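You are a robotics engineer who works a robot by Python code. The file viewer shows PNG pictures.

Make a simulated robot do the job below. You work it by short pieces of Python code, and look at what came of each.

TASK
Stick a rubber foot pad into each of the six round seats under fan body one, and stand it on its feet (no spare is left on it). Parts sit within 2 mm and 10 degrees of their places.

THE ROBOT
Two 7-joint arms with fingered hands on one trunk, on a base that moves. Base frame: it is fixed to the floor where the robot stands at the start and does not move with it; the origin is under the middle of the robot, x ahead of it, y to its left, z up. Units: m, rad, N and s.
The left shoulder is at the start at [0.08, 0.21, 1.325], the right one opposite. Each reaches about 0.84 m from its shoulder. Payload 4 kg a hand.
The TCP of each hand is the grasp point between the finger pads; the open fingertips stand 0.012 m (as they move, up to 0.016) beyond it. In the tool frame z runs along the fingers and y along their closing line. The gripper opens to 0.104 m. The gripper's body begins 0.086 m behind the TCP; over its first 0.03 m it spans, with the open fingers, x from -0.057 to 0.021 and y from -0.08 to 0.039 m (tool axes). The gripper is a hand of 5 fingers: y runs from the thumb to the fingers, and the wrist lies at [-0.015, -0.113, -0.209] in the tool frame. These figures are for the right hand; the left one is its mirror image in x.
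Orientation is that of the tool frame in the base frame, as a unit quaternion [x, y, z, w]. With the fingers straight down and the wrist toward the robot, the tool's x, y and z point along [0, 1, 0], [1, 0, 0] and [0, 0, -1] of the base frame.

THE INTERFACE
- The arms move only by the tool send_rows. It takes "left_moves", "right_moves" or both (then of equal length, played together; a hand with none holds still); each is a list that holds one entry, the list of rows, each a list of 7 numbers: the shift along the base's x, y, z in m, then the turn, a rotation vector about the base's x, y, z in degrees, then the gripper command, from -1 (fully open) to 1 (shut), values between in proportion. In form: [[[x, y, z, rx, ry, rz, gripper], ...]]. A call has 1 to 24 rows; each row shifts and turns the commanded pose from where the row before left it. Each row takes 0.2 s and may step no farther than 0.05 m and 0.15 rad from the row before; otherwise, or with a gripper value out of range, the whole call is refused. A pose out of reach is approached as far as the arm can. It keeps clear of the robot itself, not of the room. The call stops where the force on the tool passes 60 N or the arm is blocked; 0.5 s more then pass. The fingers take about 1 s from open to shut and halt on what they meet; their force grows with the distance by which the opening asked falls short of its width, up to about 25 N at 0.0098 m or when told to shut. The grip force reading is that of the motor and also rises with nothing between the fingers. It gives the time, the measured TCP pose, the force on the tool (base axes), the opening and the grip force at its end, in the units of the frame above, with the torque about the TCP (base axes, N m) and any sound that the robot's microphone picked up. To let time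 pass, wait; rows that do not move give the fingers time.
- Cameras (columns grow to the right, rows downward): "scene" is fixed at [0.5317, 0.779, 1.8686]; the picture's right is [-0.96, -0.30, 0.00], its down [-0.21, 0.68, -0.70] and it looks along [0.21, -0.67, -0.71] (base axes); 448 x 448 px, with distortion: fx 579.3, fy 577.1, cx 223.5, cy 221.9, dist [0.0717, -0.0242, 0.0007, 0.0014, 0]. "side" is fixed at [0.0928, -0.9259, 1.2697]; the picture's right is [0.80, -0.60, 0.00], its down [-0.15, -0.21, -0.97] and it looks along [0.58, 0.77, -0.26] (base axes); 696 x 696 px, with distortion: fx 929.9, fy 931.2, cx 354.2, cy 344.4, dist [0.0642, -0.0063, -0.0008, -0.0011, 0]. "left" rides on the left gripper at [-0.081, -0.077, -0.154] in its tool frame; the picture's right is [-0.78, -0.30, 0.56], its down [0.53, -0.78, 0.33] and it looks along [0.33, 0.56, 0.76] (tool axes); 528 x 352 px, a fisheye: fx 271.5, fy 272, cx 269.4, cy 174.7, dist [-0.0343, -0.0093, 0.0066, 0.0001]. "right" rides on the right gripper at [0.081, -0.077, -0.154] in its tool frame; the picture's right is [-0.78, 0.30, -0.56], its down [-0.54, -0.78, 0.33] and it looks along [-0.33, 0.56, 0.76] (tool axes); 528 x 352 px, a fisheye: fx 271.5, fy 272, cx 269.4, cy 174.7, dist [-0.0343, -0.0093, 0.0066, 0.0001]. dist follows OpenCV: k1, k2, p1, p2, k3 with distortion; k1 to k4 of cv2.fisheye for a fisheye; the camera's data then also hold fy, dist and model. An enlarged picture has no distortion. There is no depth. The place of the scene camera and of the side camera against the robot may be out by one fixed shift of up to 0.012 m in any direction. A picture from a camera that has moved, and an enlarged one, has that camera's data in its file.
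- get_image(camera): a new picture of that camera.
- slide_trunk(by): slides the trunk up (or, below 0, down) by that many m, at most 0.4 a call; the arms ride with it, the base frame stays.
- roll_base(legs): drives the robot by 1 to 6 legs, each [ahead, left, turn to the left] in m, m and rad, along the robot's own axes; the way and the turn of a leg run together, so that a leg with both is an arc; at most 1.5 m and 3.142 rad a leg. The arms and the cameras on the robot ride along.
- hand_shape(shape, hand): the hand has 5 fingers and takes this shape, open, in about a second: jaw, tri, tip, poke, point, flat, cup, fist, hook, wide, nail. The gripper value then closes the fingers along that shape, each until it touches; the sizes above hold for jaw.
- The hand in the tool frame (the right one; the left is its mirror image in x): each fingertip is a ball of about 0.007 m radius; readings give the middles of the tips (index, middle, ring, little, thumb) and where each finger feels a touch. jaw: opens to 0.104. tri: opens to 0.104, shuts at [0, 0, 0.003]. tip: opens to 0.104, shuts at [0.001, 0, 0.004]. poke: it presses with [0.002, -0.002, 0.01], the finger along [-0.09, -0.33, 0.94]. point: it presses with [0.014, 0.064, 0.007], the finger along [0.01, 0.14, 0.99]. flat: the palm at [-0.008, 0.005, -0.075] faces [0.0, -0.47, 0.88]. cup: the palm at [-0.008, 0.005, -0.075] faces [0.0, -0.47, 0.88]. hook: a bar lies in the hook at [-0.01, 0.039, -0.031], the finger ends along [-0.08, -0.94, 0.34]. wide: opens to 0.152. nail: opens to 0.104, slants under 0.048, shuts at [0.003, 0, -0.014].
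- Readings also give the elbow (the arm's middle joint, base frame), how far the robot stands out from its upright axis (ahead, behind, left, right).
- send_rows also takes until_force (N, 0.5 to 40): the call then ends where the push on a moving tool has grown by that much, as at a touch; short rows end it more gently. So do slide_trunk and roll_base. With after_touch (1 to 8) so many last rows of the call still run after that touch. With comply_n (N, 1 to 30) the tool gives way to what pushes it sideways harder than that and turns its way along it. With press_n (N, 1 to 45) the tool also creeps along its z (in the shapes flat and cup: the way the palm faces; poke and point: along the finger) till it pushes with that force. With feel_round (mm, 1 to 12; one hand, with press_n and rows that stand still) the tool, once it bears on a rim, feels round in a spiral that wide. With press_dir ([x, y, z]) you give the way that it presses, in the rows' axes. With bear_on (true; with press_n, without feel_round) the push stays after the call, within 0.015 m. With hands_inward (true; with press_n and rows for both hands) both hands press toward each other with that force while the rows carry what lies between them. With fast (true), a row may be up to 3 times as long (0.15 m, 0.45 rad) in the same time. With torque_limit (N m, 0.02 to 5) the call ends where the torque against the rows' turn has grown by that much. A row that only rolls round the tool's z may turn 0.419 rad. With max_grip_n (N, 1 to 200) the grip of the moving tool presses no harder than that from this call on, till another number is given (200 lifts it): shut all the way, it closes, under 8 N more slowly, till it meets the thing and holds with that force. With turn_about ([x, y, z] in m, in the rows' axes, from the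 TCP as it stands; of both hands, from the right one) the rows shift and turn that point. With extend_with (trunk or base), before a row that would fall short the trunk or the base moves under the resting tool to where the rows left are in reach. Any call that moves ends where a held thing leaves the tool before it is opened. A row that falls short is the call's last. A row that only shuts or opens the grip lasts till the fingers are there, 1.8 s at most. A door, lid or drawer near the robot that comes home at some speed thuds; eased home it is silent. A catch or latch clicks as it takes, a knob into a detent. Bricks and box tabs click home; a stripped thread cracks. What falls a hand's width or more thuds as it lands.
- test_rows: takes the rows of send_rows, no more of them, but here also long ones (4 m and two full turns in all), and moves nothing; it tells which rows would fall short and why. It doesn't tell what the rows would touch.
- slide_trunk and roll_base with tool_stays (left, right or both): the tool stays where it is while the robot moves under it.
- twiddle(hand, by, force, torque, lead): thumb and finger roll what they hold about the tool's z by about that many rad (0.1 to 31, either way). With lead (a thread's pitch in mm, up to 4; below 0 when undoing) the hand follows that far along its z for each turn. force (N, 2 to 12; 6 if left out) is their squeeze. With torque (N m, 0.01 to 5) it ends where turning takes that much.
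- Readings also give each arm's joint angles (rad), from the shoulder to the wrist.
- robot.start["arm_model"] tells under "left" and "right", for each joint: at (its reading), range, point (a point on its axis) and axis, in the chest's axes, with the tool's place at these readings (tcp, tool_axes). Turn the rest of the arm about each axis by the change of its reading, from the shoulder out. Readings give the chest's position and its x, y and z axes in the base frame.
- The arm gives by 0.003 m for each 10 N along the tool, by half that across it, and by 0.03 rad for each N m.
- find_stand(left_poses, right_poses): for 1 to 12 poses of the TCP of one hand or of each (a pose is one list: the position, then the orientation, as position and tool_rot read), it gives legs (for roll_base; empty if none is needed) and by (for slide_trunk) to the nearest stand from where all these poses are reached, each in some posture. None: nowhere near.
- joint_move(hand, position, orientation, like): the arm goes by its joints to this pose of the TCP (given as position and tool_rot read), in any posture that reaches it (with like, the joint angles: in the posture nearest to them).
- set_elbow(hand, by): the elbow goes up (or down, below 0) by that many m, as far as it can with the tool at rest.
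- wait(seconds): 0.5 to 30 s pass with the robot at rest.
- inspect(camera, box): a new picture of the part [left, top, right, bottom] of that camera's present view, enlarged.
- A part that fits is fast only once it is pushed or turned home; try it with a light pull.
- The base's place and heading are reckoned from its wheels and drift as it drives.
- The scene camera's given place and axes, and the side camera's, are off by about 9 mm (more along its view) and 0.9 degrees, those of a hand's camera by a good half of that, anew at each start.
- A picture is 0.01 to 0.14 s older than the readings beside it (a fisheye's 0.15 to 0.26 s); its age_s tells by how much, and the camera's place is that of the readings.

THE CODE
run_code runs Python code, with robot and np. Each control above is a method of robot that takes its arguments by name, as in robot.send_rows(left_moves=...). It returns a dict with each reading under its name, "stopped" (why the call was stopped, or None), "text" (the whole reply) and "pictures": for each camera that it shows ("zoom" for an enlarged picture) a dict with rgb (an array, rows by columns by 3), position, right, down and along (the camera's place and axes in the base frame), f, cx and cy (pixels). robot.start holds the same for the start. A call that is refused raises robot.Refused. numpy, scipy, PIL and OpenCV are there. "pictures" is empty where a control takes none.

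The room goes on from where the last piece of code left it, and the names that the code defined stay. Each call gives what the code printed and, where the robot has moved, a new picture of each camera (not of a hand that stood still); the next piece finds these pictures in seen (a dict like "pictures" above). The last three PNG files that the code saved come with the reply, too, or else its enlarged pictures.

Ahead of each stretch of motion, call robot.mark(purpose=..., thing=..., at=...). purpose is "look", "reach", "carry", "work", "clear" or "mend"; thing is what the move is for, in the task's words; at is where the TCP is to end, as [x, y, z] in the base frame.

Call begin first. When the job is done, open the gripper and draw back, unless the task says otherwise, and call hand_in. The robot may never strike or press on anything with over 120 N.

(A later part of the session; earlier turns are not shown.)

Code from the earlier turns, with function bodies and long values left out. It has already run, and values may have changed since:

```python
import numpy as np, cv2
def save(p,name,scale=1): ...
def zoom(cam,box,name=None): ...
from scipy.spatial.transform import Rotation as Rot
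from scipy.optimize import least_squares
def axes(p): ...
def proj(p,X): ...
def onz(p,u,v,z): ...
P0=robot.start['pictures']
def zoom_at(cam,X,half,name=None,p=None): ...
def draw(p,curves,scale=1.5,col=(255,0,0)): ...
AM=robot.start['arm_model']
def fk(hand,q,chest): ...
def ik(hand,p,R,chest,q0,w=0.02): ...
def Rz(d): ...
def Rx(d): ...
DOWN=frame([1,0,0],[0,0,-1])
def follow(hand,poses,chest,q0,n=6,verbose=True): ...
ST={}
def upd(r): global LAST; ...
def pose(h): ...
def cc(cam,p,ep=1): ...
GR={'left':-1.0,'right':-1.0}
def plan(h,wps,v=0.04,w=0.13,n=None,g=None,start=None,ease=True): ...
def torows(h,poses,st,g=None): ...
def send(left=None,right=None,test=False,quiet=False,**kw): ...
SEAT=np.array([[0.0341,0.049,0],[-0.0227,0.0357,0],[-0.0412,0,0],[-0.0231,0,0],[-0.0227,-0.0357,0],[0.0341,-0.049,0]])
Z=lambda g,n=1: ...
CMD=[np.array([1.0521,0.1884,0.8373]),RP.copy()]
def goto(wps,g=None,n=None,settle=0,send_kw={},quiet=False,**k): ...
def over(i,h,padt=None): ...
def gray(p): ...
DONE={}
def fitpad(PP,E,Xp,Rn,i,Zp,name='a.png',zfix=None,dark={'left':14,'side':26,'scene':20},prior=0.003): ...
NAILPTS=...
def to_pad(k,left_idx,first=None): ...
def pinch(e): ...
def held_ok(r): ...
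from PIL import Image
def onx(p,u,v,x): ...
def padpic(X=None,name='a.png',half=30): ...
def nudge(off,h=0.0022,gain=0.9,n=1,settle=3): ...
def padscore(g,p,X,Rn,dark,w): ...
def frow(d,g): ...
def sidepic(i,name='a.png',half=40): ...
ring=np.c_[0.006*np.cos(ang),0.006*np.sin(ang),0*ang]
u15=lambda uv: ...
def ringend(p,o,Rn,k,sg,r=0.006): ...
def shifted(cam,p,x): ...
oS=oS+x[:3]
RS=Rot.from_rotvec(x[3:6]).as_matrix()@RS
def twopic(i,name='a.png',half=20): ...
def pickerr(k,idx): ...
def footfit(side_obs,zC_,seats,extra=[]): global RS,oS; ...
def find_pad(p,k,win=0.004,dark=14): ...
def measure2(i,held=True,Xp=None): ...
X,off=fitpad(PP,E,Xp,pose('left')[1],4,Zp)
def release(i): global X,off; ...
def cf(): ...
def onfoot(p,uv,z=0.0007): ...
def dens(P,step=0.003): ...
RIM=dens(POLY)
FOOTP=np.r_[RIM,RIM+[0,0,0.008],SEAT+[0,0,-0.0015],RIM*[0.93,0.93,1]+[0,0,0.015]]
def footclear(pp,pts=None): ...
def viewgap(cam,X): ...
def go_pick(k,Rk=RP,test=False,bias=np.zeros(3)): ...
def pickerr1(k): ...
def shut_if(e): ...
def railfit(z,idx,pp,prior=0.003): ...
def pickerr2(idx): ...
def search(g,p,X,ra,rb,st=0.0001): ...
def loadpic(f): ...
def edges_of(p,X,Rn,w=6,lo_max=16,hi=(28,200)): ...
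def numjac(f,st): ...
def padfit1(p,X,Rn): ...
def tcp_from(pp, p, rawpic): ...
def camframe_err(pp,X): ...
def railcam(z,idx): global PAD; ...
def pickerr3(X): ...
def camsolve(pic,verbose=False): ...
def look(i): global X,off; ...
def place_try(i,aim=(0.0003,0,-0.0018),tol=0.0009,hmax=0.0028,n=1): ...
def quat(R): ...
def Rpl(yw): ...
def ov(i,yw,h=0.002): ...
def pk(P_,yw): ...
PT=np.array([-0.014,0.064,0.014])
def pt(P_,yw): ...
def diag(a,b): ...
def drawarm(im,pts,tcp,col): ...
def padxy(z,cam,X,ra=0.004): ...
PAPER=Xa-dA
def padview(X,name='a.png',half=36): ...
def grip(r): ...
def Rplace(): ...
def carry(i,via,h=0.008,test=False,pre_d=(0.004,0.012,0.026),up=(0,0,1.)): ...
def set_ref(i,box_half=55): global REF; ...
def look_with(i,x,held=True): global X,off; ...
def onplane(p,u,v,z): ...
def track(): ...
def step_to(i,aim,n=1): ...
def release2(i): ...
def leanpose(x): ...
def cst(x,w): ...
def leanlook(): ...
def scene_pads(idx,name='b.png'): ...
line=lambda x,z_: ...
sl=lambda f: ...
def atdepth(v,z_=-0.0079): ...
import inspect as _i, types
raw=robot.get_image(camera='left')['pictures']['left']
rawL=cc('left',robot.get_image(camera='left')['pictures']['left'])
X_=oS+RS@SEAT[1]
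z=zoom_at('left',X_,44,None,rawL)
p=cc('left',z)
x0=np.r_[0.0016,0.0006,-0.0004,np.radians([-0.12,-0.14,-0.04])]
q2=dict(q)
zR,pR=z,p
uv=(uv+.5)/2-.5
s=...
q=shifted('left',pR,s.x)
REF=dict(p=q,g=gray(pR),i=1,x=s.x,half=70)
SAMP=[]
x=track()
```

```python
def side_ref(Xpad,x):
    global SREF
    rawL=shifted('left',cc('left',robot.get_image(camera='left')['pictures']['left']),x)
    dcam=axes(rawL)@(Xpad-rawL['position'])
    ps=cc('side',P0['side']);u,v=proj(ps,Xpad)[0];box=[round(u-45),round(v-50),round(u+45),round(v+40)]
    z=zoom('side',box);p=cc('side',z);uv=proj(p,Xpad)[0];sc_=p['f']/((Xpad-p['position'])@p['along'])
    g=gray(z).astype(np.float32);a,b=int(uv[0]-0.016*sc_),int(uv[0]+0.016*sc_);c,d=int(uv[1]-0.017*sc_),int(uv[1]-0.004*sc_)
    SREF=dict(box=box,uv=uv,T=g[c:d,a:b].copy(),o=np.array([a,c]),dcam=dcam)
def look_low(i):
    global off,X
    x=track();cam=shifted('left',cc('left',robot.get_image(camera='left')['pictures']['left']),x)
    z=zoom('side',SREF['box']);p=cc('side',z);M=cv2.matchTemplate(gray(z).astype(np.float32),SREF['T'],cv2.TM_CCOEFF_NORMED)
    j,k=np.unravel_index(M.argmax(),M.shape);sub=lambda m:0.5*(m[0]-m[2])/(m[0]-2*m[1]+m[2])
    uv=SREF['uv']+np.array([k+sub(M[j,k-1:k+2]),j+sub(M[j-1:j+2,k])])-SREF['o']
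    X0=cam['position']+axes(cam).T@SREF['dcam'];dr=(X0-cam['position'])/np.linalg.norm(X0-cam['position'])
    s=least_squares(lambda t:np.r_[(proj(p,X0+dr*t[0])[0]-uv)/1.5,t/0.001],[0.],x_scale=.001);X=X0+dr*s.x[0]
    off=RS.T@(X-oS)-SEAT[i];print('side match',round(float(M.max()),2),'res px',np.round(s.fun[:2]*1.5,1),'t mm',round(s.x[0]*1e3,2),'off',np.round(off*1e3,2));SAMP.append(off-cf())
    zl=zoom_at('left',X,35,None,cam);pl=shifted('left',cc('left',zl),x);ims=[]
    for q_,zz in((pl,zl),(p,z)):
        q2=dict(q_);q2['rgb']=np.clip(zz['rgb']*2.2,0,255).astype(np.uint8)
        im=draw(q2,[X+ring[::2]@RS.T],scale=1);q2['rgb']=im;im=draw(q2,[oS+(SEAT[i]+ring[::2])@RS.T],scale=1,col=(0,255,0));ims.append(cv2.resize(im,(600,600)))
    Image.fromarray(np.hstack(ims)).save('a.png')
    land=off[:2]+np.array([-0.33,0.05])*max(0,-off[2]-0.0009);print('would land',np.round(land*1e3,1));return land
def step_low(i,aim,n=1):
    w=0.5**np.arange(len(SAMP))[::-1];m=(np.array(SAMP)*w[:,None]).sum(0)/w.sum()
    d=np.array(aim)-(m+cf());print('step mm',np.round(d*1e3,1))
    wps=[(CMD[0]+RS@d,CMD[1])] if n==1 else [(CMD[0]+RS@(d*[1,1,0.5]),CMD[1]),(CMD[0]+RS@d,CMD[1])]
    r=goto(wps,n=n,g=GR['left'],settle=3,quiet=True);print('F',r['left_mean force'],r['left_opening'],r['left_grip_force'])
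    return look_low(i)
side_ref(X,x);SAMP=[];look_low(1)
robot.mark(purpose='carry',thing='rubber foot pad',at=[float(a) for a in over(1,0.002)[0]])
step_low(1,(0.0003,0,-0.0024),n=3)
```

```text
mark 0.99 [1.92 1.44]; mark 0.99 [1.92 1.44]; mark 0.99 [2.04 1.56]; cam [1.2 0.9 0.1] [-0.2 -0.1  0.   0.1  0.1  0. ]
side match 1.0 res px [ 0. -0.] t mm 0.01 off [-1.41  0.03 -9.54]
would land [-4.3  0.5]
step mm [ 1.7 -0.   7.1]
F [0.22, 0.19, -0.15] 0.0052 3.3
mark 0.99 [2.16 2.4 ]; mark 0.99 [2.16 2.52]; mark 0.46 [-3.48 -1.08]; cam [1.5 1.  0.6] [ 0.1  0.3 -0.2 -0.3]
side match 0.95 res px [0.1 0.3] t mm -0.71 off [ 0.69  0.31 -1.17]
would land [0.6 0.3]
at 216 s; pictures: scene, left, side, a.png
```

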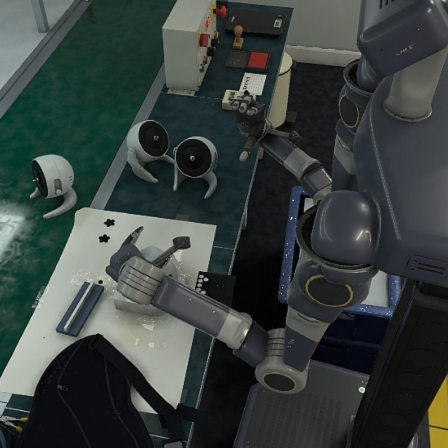

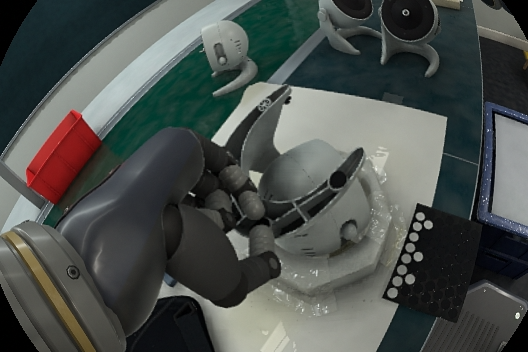

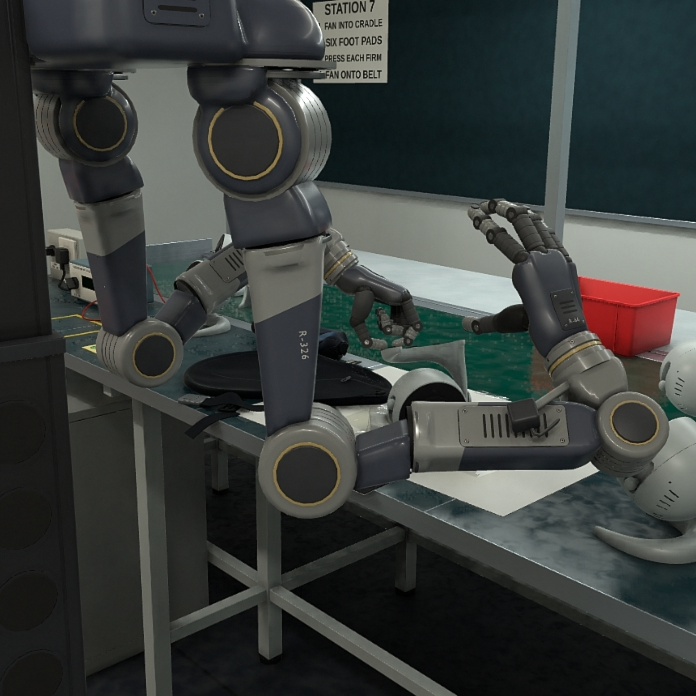

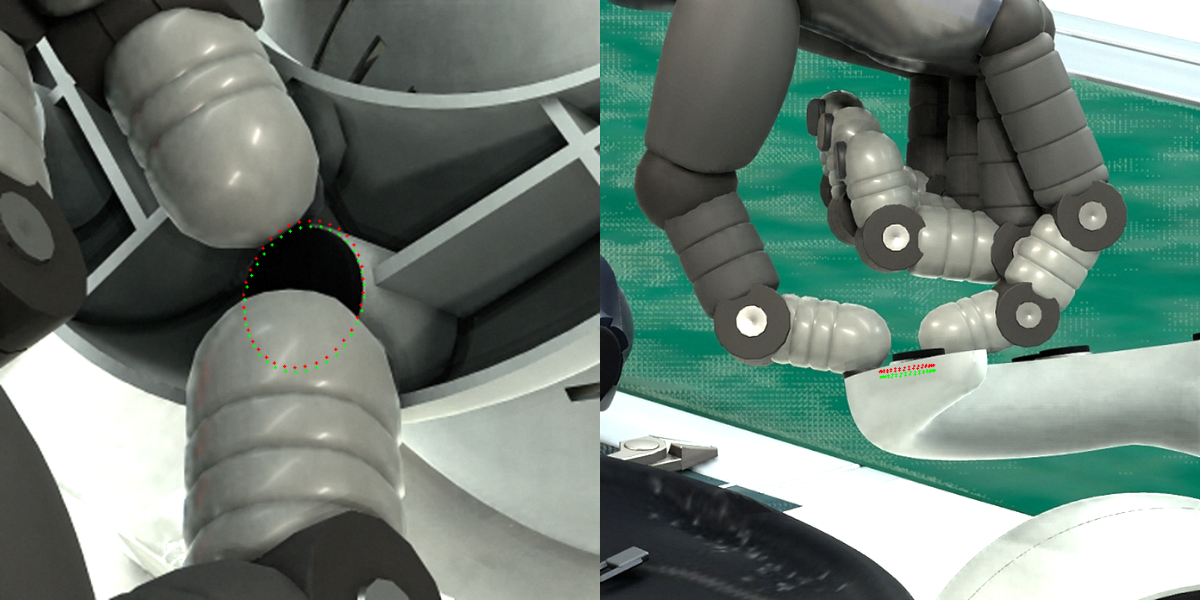

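```python
x=track()
rawL=shifted('left',cc('left',robot.get_image(camera='left')['pictures']['left']),x)
Xp=oS+RS@(SEAT[1]+[0,0,-0.0012])
Zp={'left':zoom_at('left',Xp,30,None,rawL)};PP={'left':shifted('left',cc('left',Zp['left']),x)}
X,off=fitpad(PP,None,Xp,pose('left')[1],1,Zp,zfix=-0.0012,name='a.png')
im=np.clip(Zp['left']['rgb']*2.8,0,255).astype(np.uint8);Image.fromarray(cv2.resize(im,(900,900),interpolation=cv2.INTER_CUBIC)).save('b.png')
print(ST['left_fingertips'],ST.get('left_touch'))
```

```text
mark 0.99 [2.16 2.4 ]; mark 0.99 [2.16 2.52]; mark 0.46 [-3.48 -1.08]; cam [1.5 1.  0.6] [ 0.1  0.3 -0.2 -0.3]
pad rel. seat 1 mm (foot axes) [ 0.68  0.23 -1.18] tilt 0.8 score 0.44
[[-0.0038, 0.0094, -0.0127], [0.0074, -0.0029, -0.0543], [0.0248, -0.0044, -0.0609], [0.0371, -0.0075, -0.067], [-0.0032, -0.0116, -0.0155]] [[-0.0016, 0.0033, -0.0065], None, None, None, [-0.0025, -0.0068, -0.0071]]
at 216 s; pictures: a.png, b.png
```

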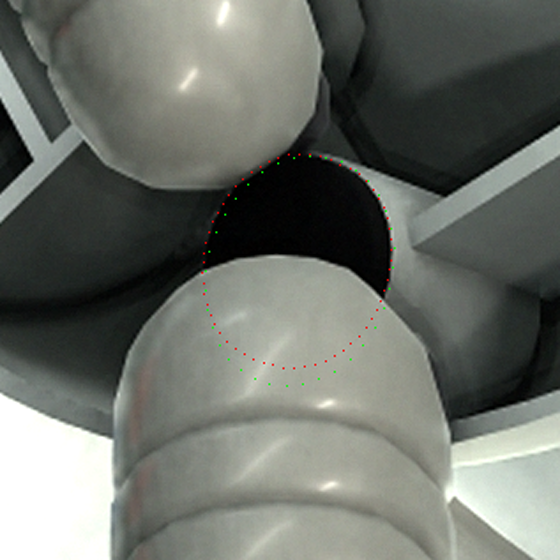

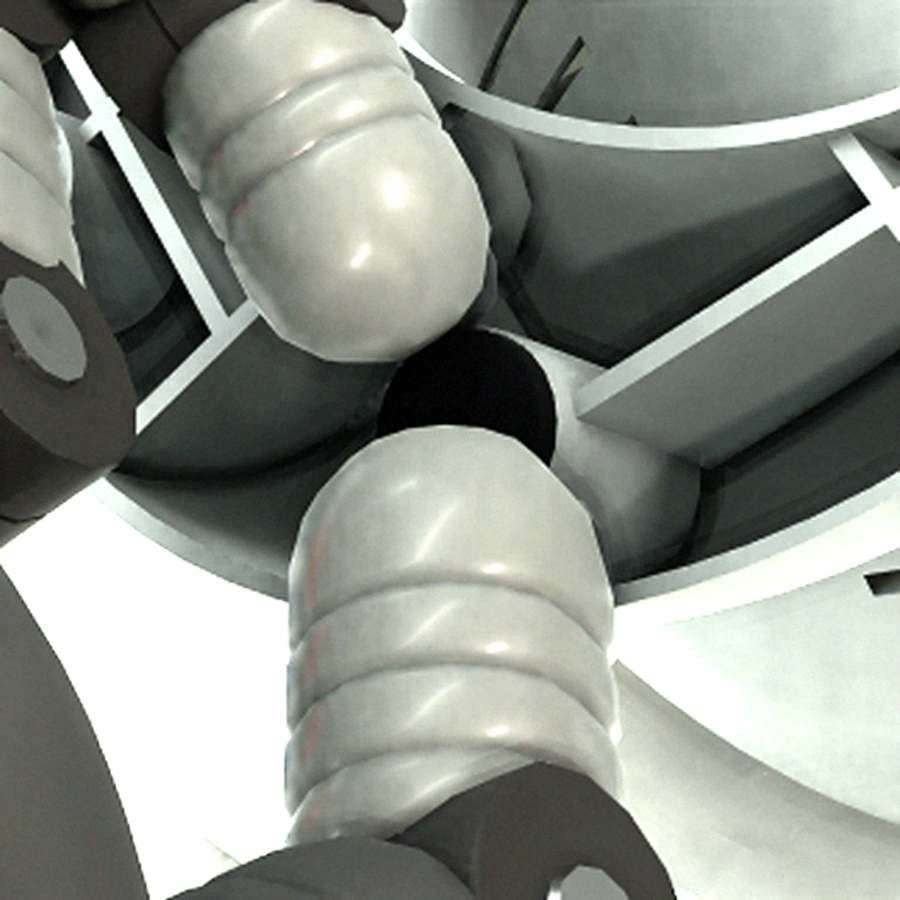

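```python
r=send(left=Z(0.68,4),quiet=True);print('released',r['left_opening'],r['left_mean force'])
x=track()
rawL=shifted('left',cc('left',robot.get_image(camera='left')['pictures']['left']),x)
Xp=oS+RS@(SEAT[1]+[0,0,-0.001])
Zp={'left':zoom_at('left',Xp,30,None,rawL)};PP={'left':shifted('left',cc('left',Zp['left']),x)}
X,off=fitpad(PP,None,Xp,RS,1,Zp,zfix=-0.0009,name='a.png')
```

```text
released 0.0163 [0.16, -0.02, 0.05]
mark 0.99 [2.04 2.16]; mark 0.98 [2.16 2.28]; mark 0.53 [3.72 4.8 ]; cam [1.3 1.  0.6] [ 0.7 -0.2 -0.8  0.2]
pad rel. seat 1 mm (foot axes) [ 0.54  0.47 -0.9 ] tilt 3.1 score 0.79
at 218 s; pictures: scene, left, side, a.png
```

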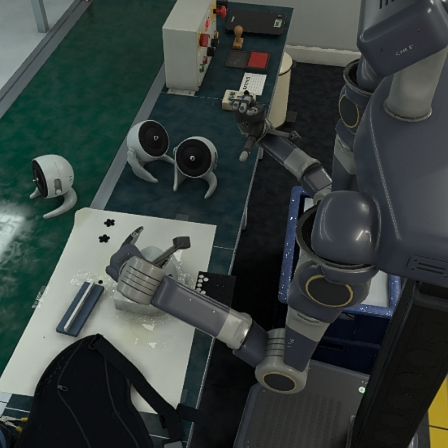

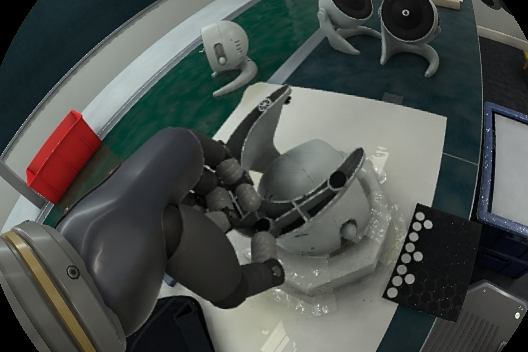

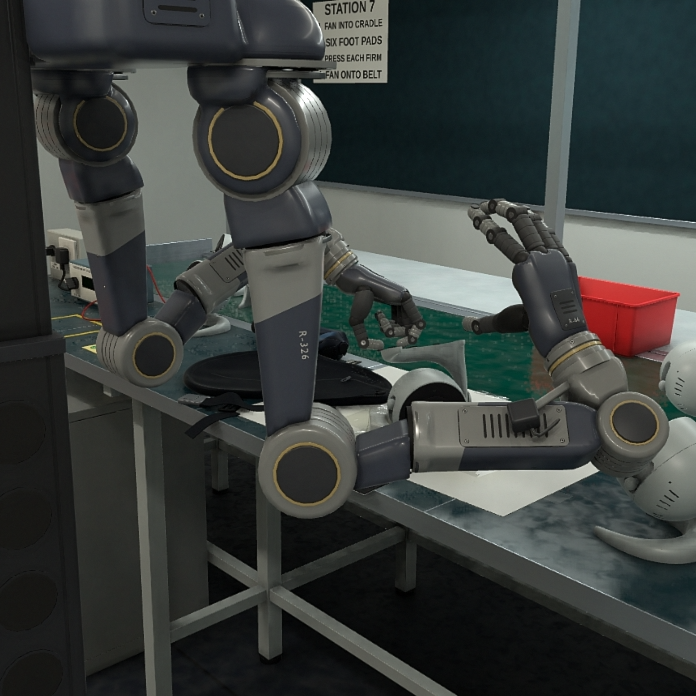

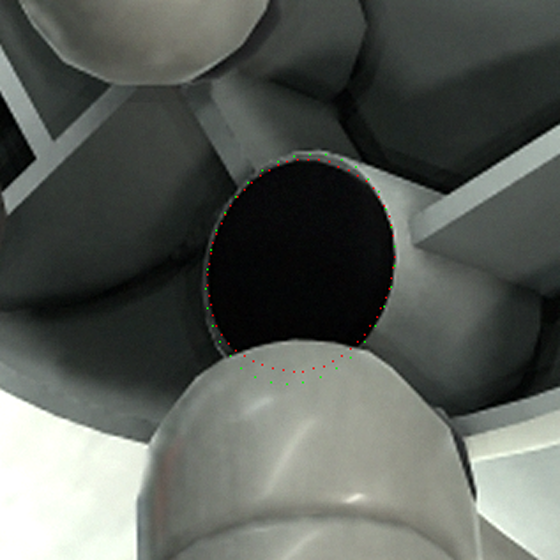

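```python
DONE[1]=np.array([0.0005,0.00045,-0.0009])
z=zoom('scene',[50,215,200,365]);p=cc('scene',z)
q=dict(p);q['rgb']=np.clip(z['rgb']*1.3,0,255).astype(np.uint8)
path=np.array([PAPER,[1.013,0.0433,0.782],[1.013,0.11,0.782],[0.96,0.145,0.782]])
pts=np.concatenate([np.linspace(path[k],path[k+1],15) for k in range(3)])
Image.fromarray(draw(q,[pts,PAPER+ring[::4]],scale=2.2)).save('a.png')
print(PAPER,PT,CMD,pose('left'))
```

```text
[1.0462 0.0433 0.782 ] [-0.014  0.064  0.014] [array([0.9057, 0.0792, 0.9024]), array([[ 0.5606,  0.8241, -0.0807],
       [ 0.7669, -0.5535, -0.3248],
       [-0.3123,  0.1202, -0.9423]])] (array([0.9046, 0.0805, 0.9024]), array([[ 0.5638,  0.8218, -0.0826],
       [ 0.763 , -0.5565, -0.3289],
       [-0.3162,  0.1224, -0.9408]]))
at 218 s; pictures: a.png
```

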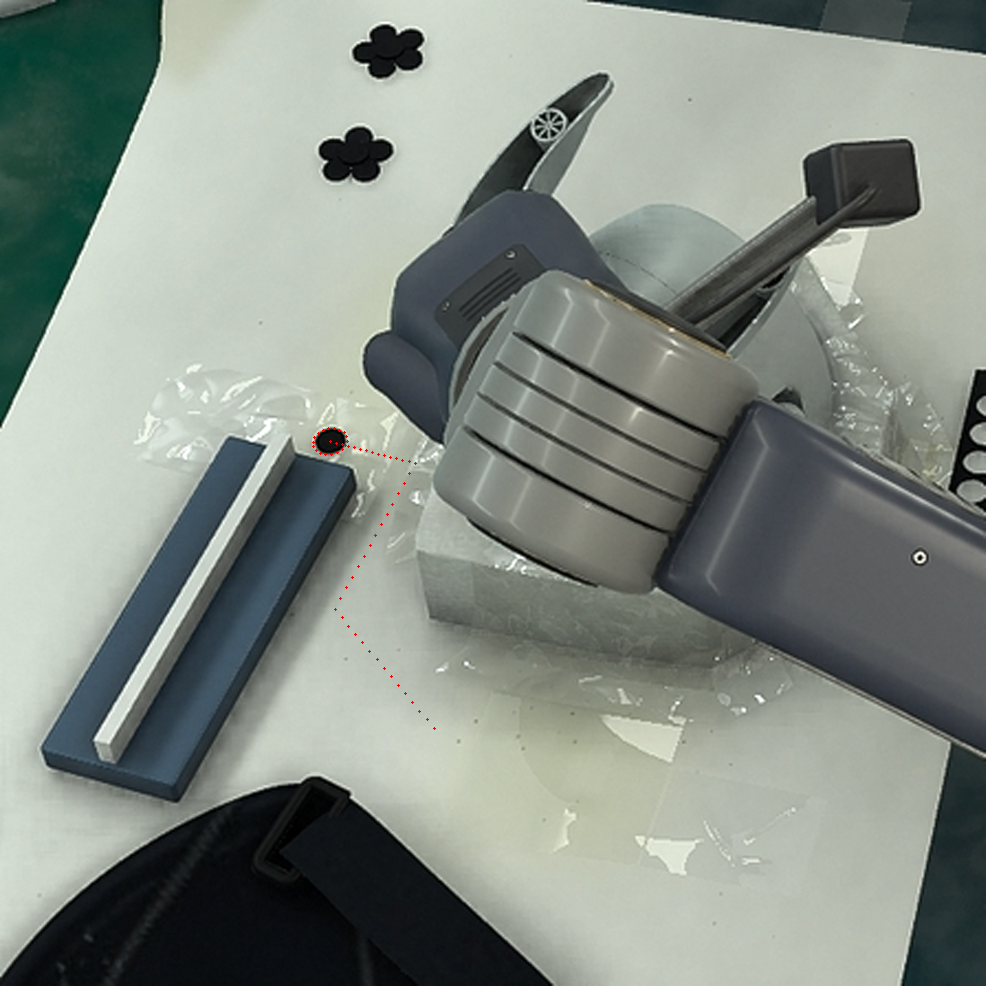

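```python
def ptR(yw,tl): return Rz(yw)@DOWN@Rx(tl)
for tl in(20,-20):
    R=ptR(-70,tl);print(tl,np.round(R@(np.array([0.015,-0.113,-0.209])-PT),3))
print(NAILPTS,FOOTP.shape,np.round((oS+FOOTP@RS.T).min(0),3),np.round((oS+FOOTP@RS.T).max(0),3))
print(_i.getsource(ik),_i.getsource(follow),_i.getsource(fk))
print(ST['left_joint_angles'] if 'left_joint_angles' in ST else [k for k in ST])
```

```text
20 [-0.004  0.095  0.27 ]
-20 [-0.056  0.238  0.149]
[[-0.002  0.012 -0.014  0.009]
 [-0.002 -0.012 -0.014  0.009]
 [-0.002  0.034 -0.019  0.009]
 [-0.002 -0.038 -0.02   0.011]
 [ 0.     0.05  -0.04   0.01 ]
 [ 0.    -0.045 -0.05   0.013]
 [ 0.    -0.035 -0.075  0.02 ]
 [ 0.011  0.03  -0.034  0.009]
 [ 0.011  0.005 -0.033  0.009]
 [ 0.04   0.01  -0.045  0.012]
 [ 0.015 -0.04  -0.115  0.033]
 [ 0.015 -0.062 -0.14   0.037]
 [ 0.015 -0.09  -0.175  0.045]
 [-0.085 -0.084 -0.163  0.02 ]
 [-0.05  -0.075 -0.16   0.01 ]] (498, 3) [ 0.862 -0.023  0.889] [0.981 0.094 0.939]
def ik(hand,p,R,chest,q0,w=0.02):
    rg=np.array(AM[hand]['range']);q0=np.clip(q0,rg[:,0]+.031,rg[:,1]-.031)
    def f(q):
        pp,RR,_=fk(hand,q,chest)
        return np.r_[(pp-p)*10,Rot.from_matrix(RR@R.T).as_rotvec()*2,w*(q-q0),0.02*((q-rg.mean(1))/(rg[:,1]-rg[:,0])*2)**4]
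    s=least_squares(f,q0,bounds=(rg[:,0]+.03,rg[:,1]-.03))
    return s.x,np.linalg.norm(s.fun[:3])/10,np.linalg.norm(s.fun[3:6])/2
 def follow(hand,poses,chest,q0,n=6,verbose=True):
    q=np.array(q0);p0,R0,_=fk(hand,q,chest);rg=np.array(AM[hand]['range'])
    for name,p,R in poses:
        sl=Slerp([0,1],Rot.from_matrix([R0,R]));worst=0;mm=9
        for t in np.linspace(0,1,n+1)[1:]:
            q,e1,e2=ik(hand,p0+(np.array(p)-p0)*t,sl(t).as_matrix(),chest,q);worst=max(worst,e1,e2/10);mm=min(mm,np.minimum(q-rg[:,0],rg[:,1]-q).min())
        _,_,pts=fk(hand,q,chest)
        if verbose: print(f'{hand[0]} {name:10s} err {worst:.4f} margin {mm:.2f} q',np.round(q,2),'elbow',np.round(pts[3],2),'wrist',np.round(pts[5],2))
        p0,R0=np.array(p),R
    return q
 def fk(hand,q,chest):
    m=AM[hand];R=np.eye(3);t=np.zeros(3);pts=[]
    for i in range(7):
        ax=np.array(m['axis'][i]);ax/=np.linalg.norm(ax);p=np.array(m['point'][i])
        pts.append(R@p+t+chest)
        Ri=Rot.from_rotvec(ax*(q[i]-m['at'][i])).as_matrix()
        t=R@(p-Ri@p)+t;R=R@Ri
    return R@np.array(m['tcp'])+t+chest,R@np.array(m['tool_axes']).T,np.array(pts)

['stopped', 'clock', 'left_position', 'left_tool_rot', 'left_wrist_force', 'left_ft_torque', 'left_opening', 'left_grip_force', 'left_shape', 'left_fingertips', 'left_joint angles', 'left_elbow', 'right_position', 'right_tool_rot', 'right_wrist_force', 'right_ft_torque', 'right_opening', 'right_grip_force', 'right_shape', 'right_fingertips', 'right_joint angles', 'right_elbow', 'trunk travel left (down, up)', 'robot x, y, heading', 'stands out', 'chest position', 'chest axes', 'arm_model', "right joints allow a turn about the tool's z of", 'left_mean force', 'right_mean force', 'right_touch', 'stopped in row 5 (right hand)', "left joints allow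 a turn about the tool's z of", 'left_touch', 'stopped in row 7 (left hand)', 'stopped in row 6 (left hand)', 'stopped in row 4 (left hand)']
at 218 s; pictures: none, as the robot has not moved
```

```python
POINTP=np.array([[-0.014,0.064,0.007,0.007],[-0.014,0.061,-0.012,0.009],[-0.013,0.056,-0.03,0.0095],[-0.011,0.045,-0.05,0.011],[-0.008,0.031,-0.072,0.012],
 [0.011,0.03,-0.034,0.011],[0.028,0.03,-0.04,0.011],[0.045,0.025,-0.055,0.012],[0.011,0.0,-0.03,0.012],[0.0,-0.005,-0.022,0.011],[0,-0.035,-0.035,0.013],[0,-0.04,-0.06,0.014],[0,-0.035,-0.075,0.02],
 [0.015,0,-0.09,0.03],[0.015,-0.04,-0.115,0.035],[0.015,-0.062,-0.14,0.04],[0.015,-0.09,-0.175,0.045],[0.015,-0.113,-0.209,0.05],[-0.085,-0.084,-0.163,0.022],[-0.05,-0.075,-0.16,0.01]])
HC=np.array([0.92,0.021,0.8345])
def boxd(A,lo,hi): return np.linalg.norm(np.maximum(np.maximum(np.array(lo)-A,A-np.array(hi)),0),axis=1)
def obst(pp,pts):
    A=pp[0]+pts[:,:3]@pp[1].T;r=pts[:,3]
    d=dict(foot=footclear(pp,pts).min(),head=(np.linalg.norm(A-HC,axis=1)-0.056-r).min(),
      cradle=(np.hypot(np.maximum(np.hypot(A[:,0]-0.917,A[:,1]-0.021)-0.083,0),np.maximum(A[:,2]-0.815,0))-r).min(),
      base=(boxd(A,(1.0285,.059,.7),(1.076,.198,.793))-r).min(),rail=(boxd(A,(1.0497,.059,.7),(1.0557,.198,.805))-r).min(),
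      bag=(boxd(A,(0.8,.195,.7),(1.05,.5,.82))-r).min())
    return d
chest=np.array(ST['chest position']);q0=np.array(ST['left_joint angles']);print(chest,q0)
DP=[np.array([1.0462,0.0433,0.783]),np.array([1.013,0.045,0.783]),np.array([1.013,0.075,0.783]),np.array([1.011,0.105,0.783]),np.array([0.96,0.145,0.783])]
for yw in(-45,-60,-75,-90):
  for tl in(5,15,25):
    R=ptR(yw,tl);q=q0.copy();o=[];w=0;mm=9;rg=np.array(AM['left']['range'])
    for P_ in DP:
        pp=(P_-R@PT,R);d=obst(pp,POINTP);k=min(d,key=d.get);o.append((k,int(d[k]*1e3),int(d['foot']*1e3)))
        for _ in range(3): q,e1,e2=ik('left',pp[0],R,chest,q)
        w=max(w,e1,e2/10);mm=min(mm,np.minimum(q-rg[:,0],rg[:,1]-q).min())
    print(yw,tl,o,round(w,4),round(mm,2))
```

```text
[0.4419 0.0062 1.2276] [-0.028  0.243  0.065  1.782  0.644 -1.501 -0.407]
-45 5 [('rail', 7, 29), ('cradle', 6, 10), ('base', 8, 33), ('base', 10, 53), ('bag', -6, 69)] 0.0 0.56
-45 15 [('rail', 9, 27), ('foot', 8, 8), ('base', 7, 30), ('base', 9, 51), ('bag', 4, 61)] 0.0 0.45
-45 25 [('base', 10, 29), ('foot', 4, 4), ('base', 6, 27), ('base', 8, 49), ('bag', 14, 54)] 0.0 0.36
-60 5 [('rail', 7, 50), ('cradle', 6, 24), ('base', 8, 41), ('bag', 7, 58), ('bag', -6, 73)] 0.0 0.5
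-60 15 [('base', 10, 46), ('cradle', 8, 21), ('base', 7, 38), ('base', 9, 53), ('bag', 4, 62)] 0.0 0.44
-60 25 [('base', 11, 43), ('cradle', 9, 17), ('base', 7, 35), ('base', 9, 51), ('bag', 13, 52)] 0.0 0.38
-75 5 [('rail', 6, 63), ('cradle', 6, 35), ('base', 8, 46), ('bag', 7, 63), ('bag', -6, 76)] 0.0 0.46
-75 15 [('base', 10, 61), ('cradle', 7, 30), ('base', 8, 41), ('base', 10, 55), ('bag', 4, 63)] 0.0 0.43
-75 25 [('base', 11, 57), ('cradle', 7, 29), ('base', 7, 38), ('base', 9, 49), ('bag', 13, 50)] 0.0 0.38
-90 5 [('rail', 6, 69), ('cradle', 7, 40), ('base', 8, 51), ('bag', 7, 67), ('bag', -6, 76)] 0.0001 0.15
-90 15 [('base', 10, 66), ('cradle', 6, 37), ('base', 8, 42), ('base', 10, 56), ('bag', 4, 62)] 0.0 0.24
-90 25 [('base', 11, 65), ('cradle', 5, 32), ('base', 8, 38), ('base', 10, 47), ('bag', 13, 48)] 0.0001 0.21
at 218 s; pictures: none, as the robot has not moved
```

```python
RD=ptR(-75,22)
tD=DP[0]-RD@PT
robot.mark(purpose='mend',thing='dropped rubber foot pad',at=[float(a) for a in tD])
p0,R0=CMD[0].copy(),CMD[1]
pre=[(p0-RS[:,2]*0.005,R0),(p0-RS[:,2]*0.02,R0)]
mR=Rot.from_rotvec(0.5*Rot.from_matrix(RD@R0.T).as_rotvec()).as_matrix()@R0
wps=[(np.array([0.965,0.118,0.938]),mR),(tD+[0,0.004,0.095],RD)]
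poses,_=plan('left',wps,start=pre[-1]);poses=pre+poses
print(tD,[int(footclear(q).min()*1e3) for q in poses])
send(left=torows('left',poses,tuple(CMD),0.68),test=True)
```

```text
[1.0457 0.0992 0.82  ] [4, 19, 26, 35, 39, 43, 43, 44, 49, 59, 66]
every row is in reach
left fingertips at the last pose, as now bent (base frame): [[1.047, 0.084, 0.921], [1.057, 0.092, 0.961], [1.073, 0.096, 0.969], [1.084, 0.098, 0.975], [1.04, 0.113, 0.935]]
at 218 s; pictures: scene, side
```

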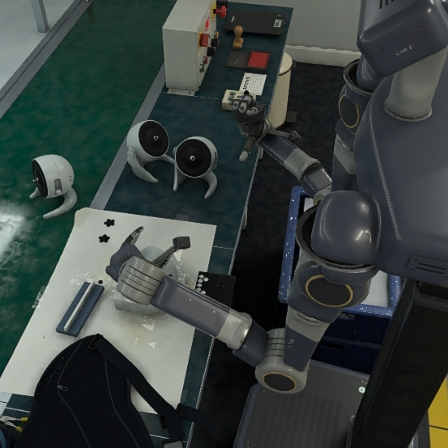

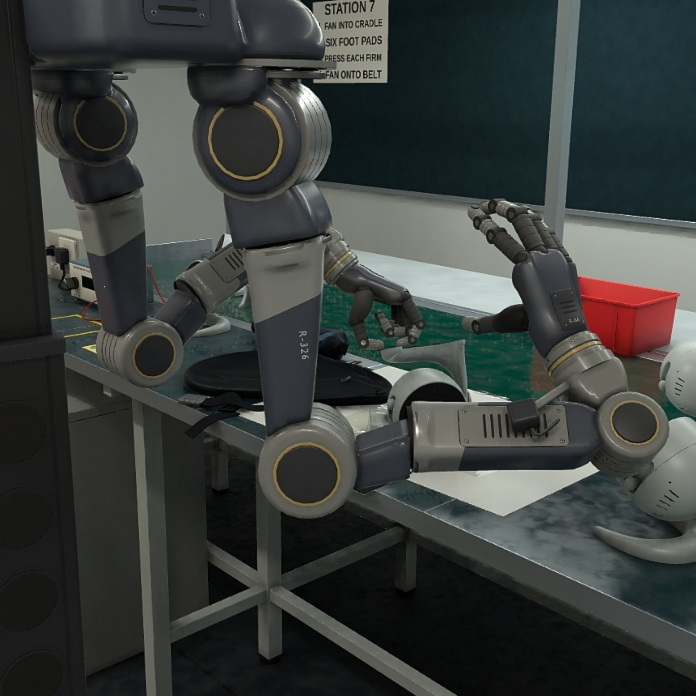

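```python
r=send(left=torows('left',poses,tuple(CMD),0.68),quiet=True);print(r['stopped']);CMD[0],CMD[1]=poses[-1]
r=upd(robot.hand_shape(shape='point',hand='left'));GR['left']=-1;print(r['text'])
scene_pads([0,1,2,3,4])
```

```text
None
clock: 222.0
left_position: [1.0442, 0.1029, 0.9158]
left_tool_rot: [0.973, 0.127, -0.024, -0.189]
left_wrist_force: [0.4, 0.0, 0.1]
left_ft_torque: [0.02, 0.02, -0.01]
left_opening: 0.0
left_grip_force: 0.1
left_shape: point
left_fingertips: [[-0.0144, 0.0656, -0.002], [0.0092, -0.0067, -0.0549], [0.0246, -0.0098, -0.0589], [0.037, -0.0109, -0.0617], [-0.0191, 0.0353, -0.0286]]
left_joint angles: [-0.054, 1.049, -0.251, 0.789, 0.456, -1.682, -1.026]
left_elbow: [0.7721, 0.2076, 1.0632]
right_position: [0.7721, -0.2197, 1.0886]
right_tool_rot: [-0.001, 0.672, 0.74, 0.017]
right_wrist_force: [0.3, -0.1, -0.5]
right_ft_torque: [0.05, -0.04, 0.02]
right_opening: 0.1084
right_grip_force: 0.1
right_shape: wide
right_fingertips: [[0.0066, 0.0595, 0.002], [-0.011, 0.0625, 0.0021], [-0.0263, 0.0632, -0.0018], [-0.0436, 0.0603, -0.021], [0.0, -0.0623, 0.0005]]
right_joint angles: [0.85, 0.202, -0.215, 1.398, 2.471, -2.012, -1.122]
right_elbow: [0.5433, -0.236, 0.9314]
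trunk travel left (down, up): [-0.603, 0.237]
robot x, y, heading: [0.4413, 0.0058, -0.005]
stands out: [0.678, 0.27, 0.277, 0.48]
chest position: [0.4448, 0.0072, 1.2281]
chest axes: [[1.0, -0.0046, -0.0026], [0.0046, 1.0, 0.0005], [0.0026, -0.0006, 1.0]]
seat shift px [0. 0.]
pad 0 score 0.89 [1.2 0.6]
pad 1 score 0.0 [3.3 3.3]
pad 2 score 0.2 [-1.2   0.45]
pad 3 score 0.0 [-2.4  -1.95]
pad 4 score 0.0 [3.3 3.3]
at 222 s; pictures: scene, left, side, b.png
```

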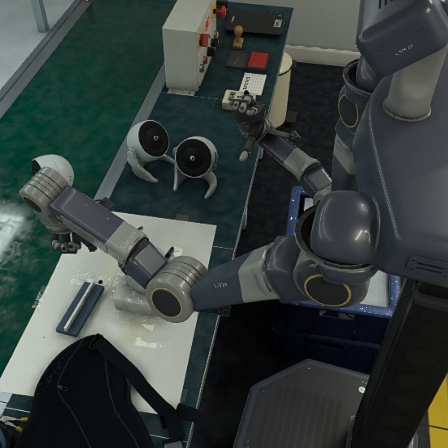

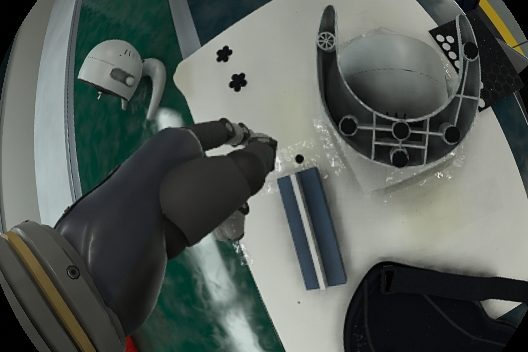

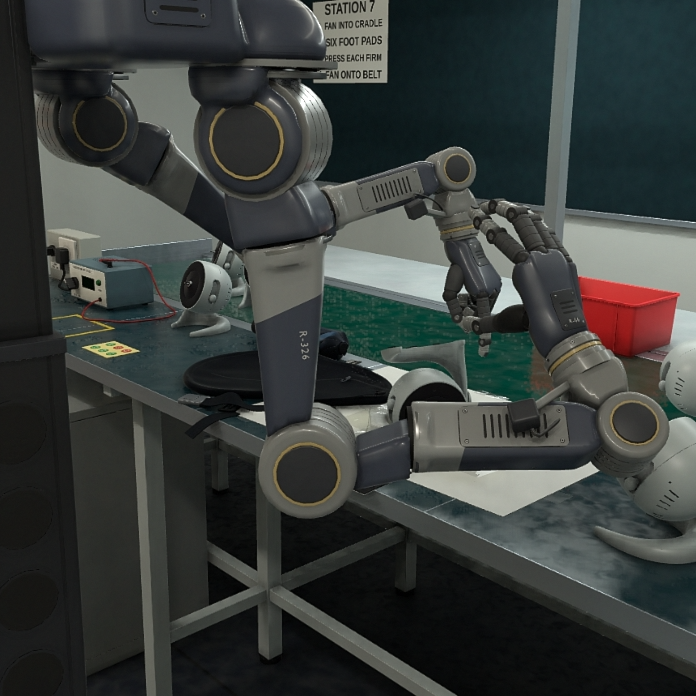

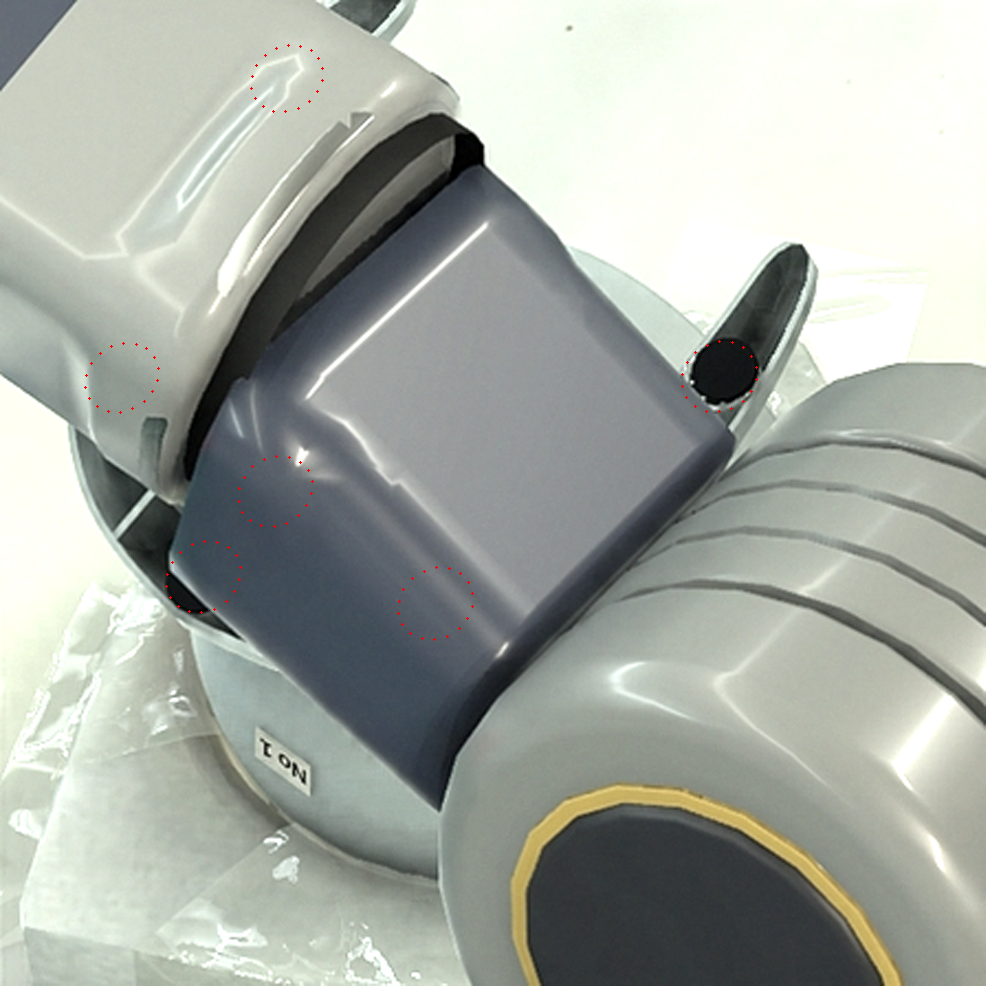

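```python
raw=cc('left',robot.get_image(camera='left')['pictures']['left'])
z=zoom('left',[255,0,505,250]);p=cc('left',z);q=dict(p);q['rgb']=np.clip(z['rgb']*1.6,0,255).astype(np.uint8)
pts=np.concatenate([np.linspace(DP[k],DP[k+1],10) for k in range(4)])
Image.fromarray(draw(q,[pts,PAPER+ring[::4]]+[oS+(SEAT[k]+ring[::4])@RS.T for k in range(6)],scale=2.1)).save('a.png')
raw,zl,zs=padview(PAPER,name='b.png');print(padxy(zl,'left',PAPER,0.006),padxy(zs,'scene',PAPER))
TIPC=np.array(ST['left_fingertips'][0]);pl_,Rl=pose('left');print(pl_+Rl@TIPC,CMD[0]+CMD[1]@TIPC)
```

```text
(array([1.0452, 0.0418, 0.782 ]), np.float32(0.9128943)) (array([1.0458, 0.0433, 0.782 ]), np.float32(0.9359281))
[1.0461 0.0397 0.8931] [1.0477 0.04   0.8922]
at 222 s; pictures: a.png, b.png
```

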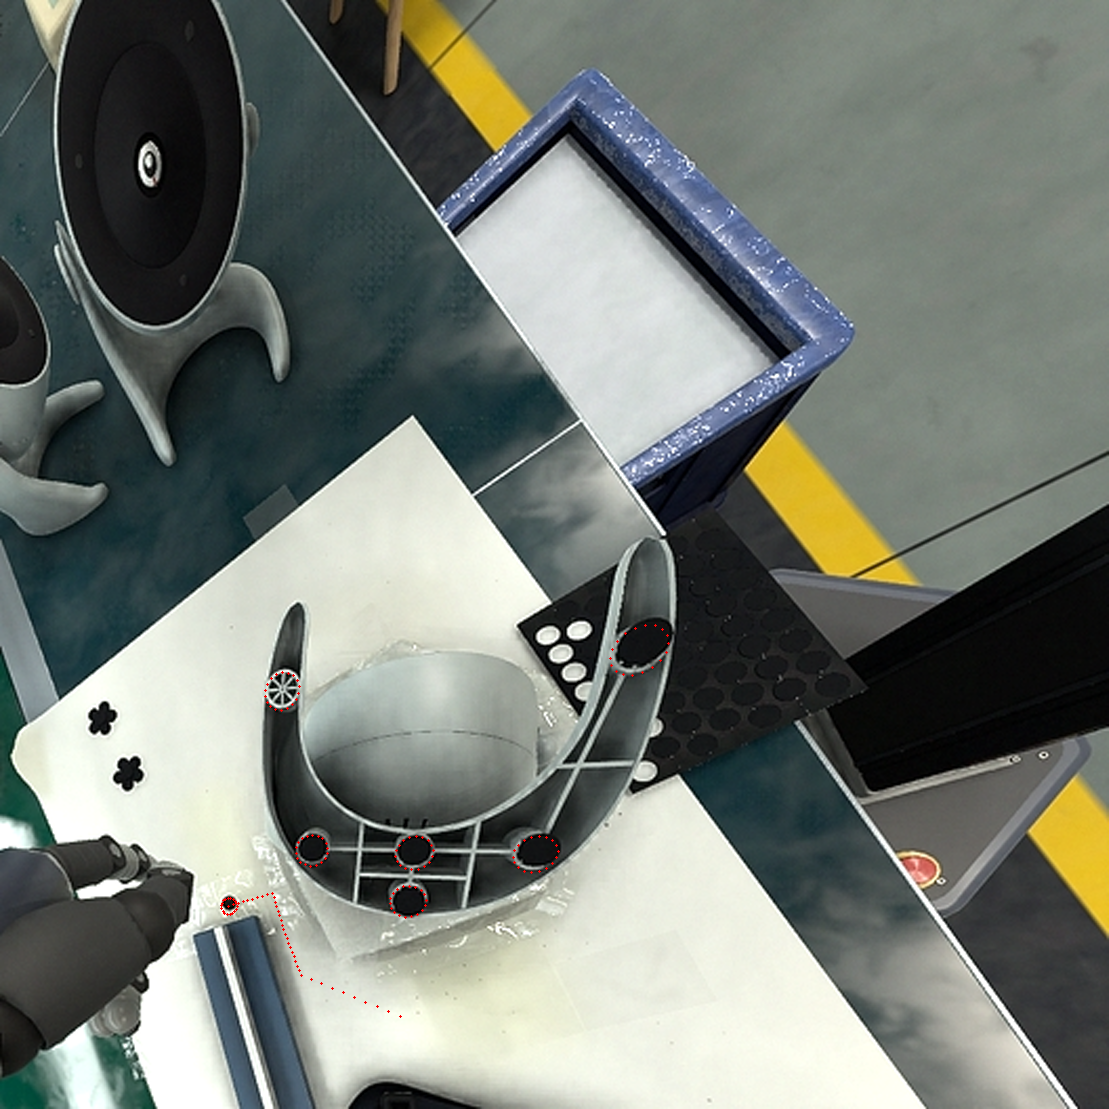

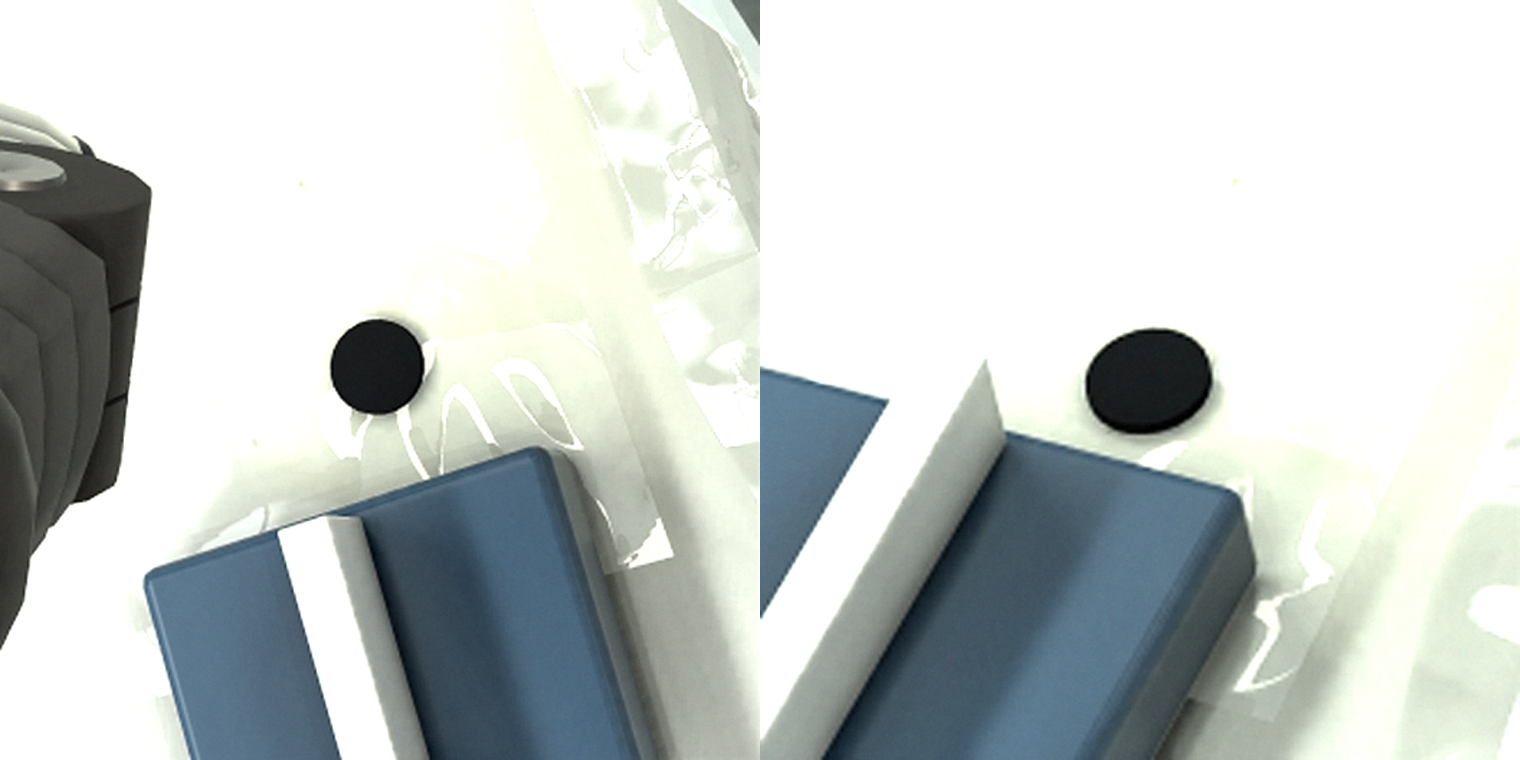

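```python
zsc=zoom('scene',[50,215,200,365]);psc=cc('scene',zsc)
print('cradle corner',onz(psc,430/2.2,620/2.2,0.781),onz(psc,715/2.2,668/2.2,0.781))
def tipat(P_,R=None):
    R=RD if R is None else R;return np.array(P_)-R@TIPC,R
PAPER=np.array([1.0457,0.0429,0.782])
t1=tipat(PAPER+[0,0,0.001+0.009+0.005]);robot.mark(purpose='mend',thing='dropped rubber foot pad',at=[float(a) for a in t1[0]-[0,0,0.005]])
r=goto([tipat(PAPER+[0,-0.001,0.04]),t1],g=-1,settle=2,quiet=True,v=0.03)
print(r['stopped'],r['left_wrist_force'],pose('left')[0]+pose('left')[1]@np.array(r['left_fingertips'][0]),r['left_fingertips'])
padview(PAPER,half=50);
```

```text
cradle corner [0.9796 0.1041 0.781 ] [0.8783 0.0938 0.781 ]
None [-0.1, 0.1, -0.2] [1.0416 0.0479 0.7958] [[-0.0143, 0.0636, 0.0009], [0.0096, -0.006, -0.0574], [0.0249, -0.0108, -0.0619], [0.0376, -0.0098, -0.067], [-0.018, 0.0311, -0.0272]]
at 224 s; pictures: scene, left, side, a.png
```

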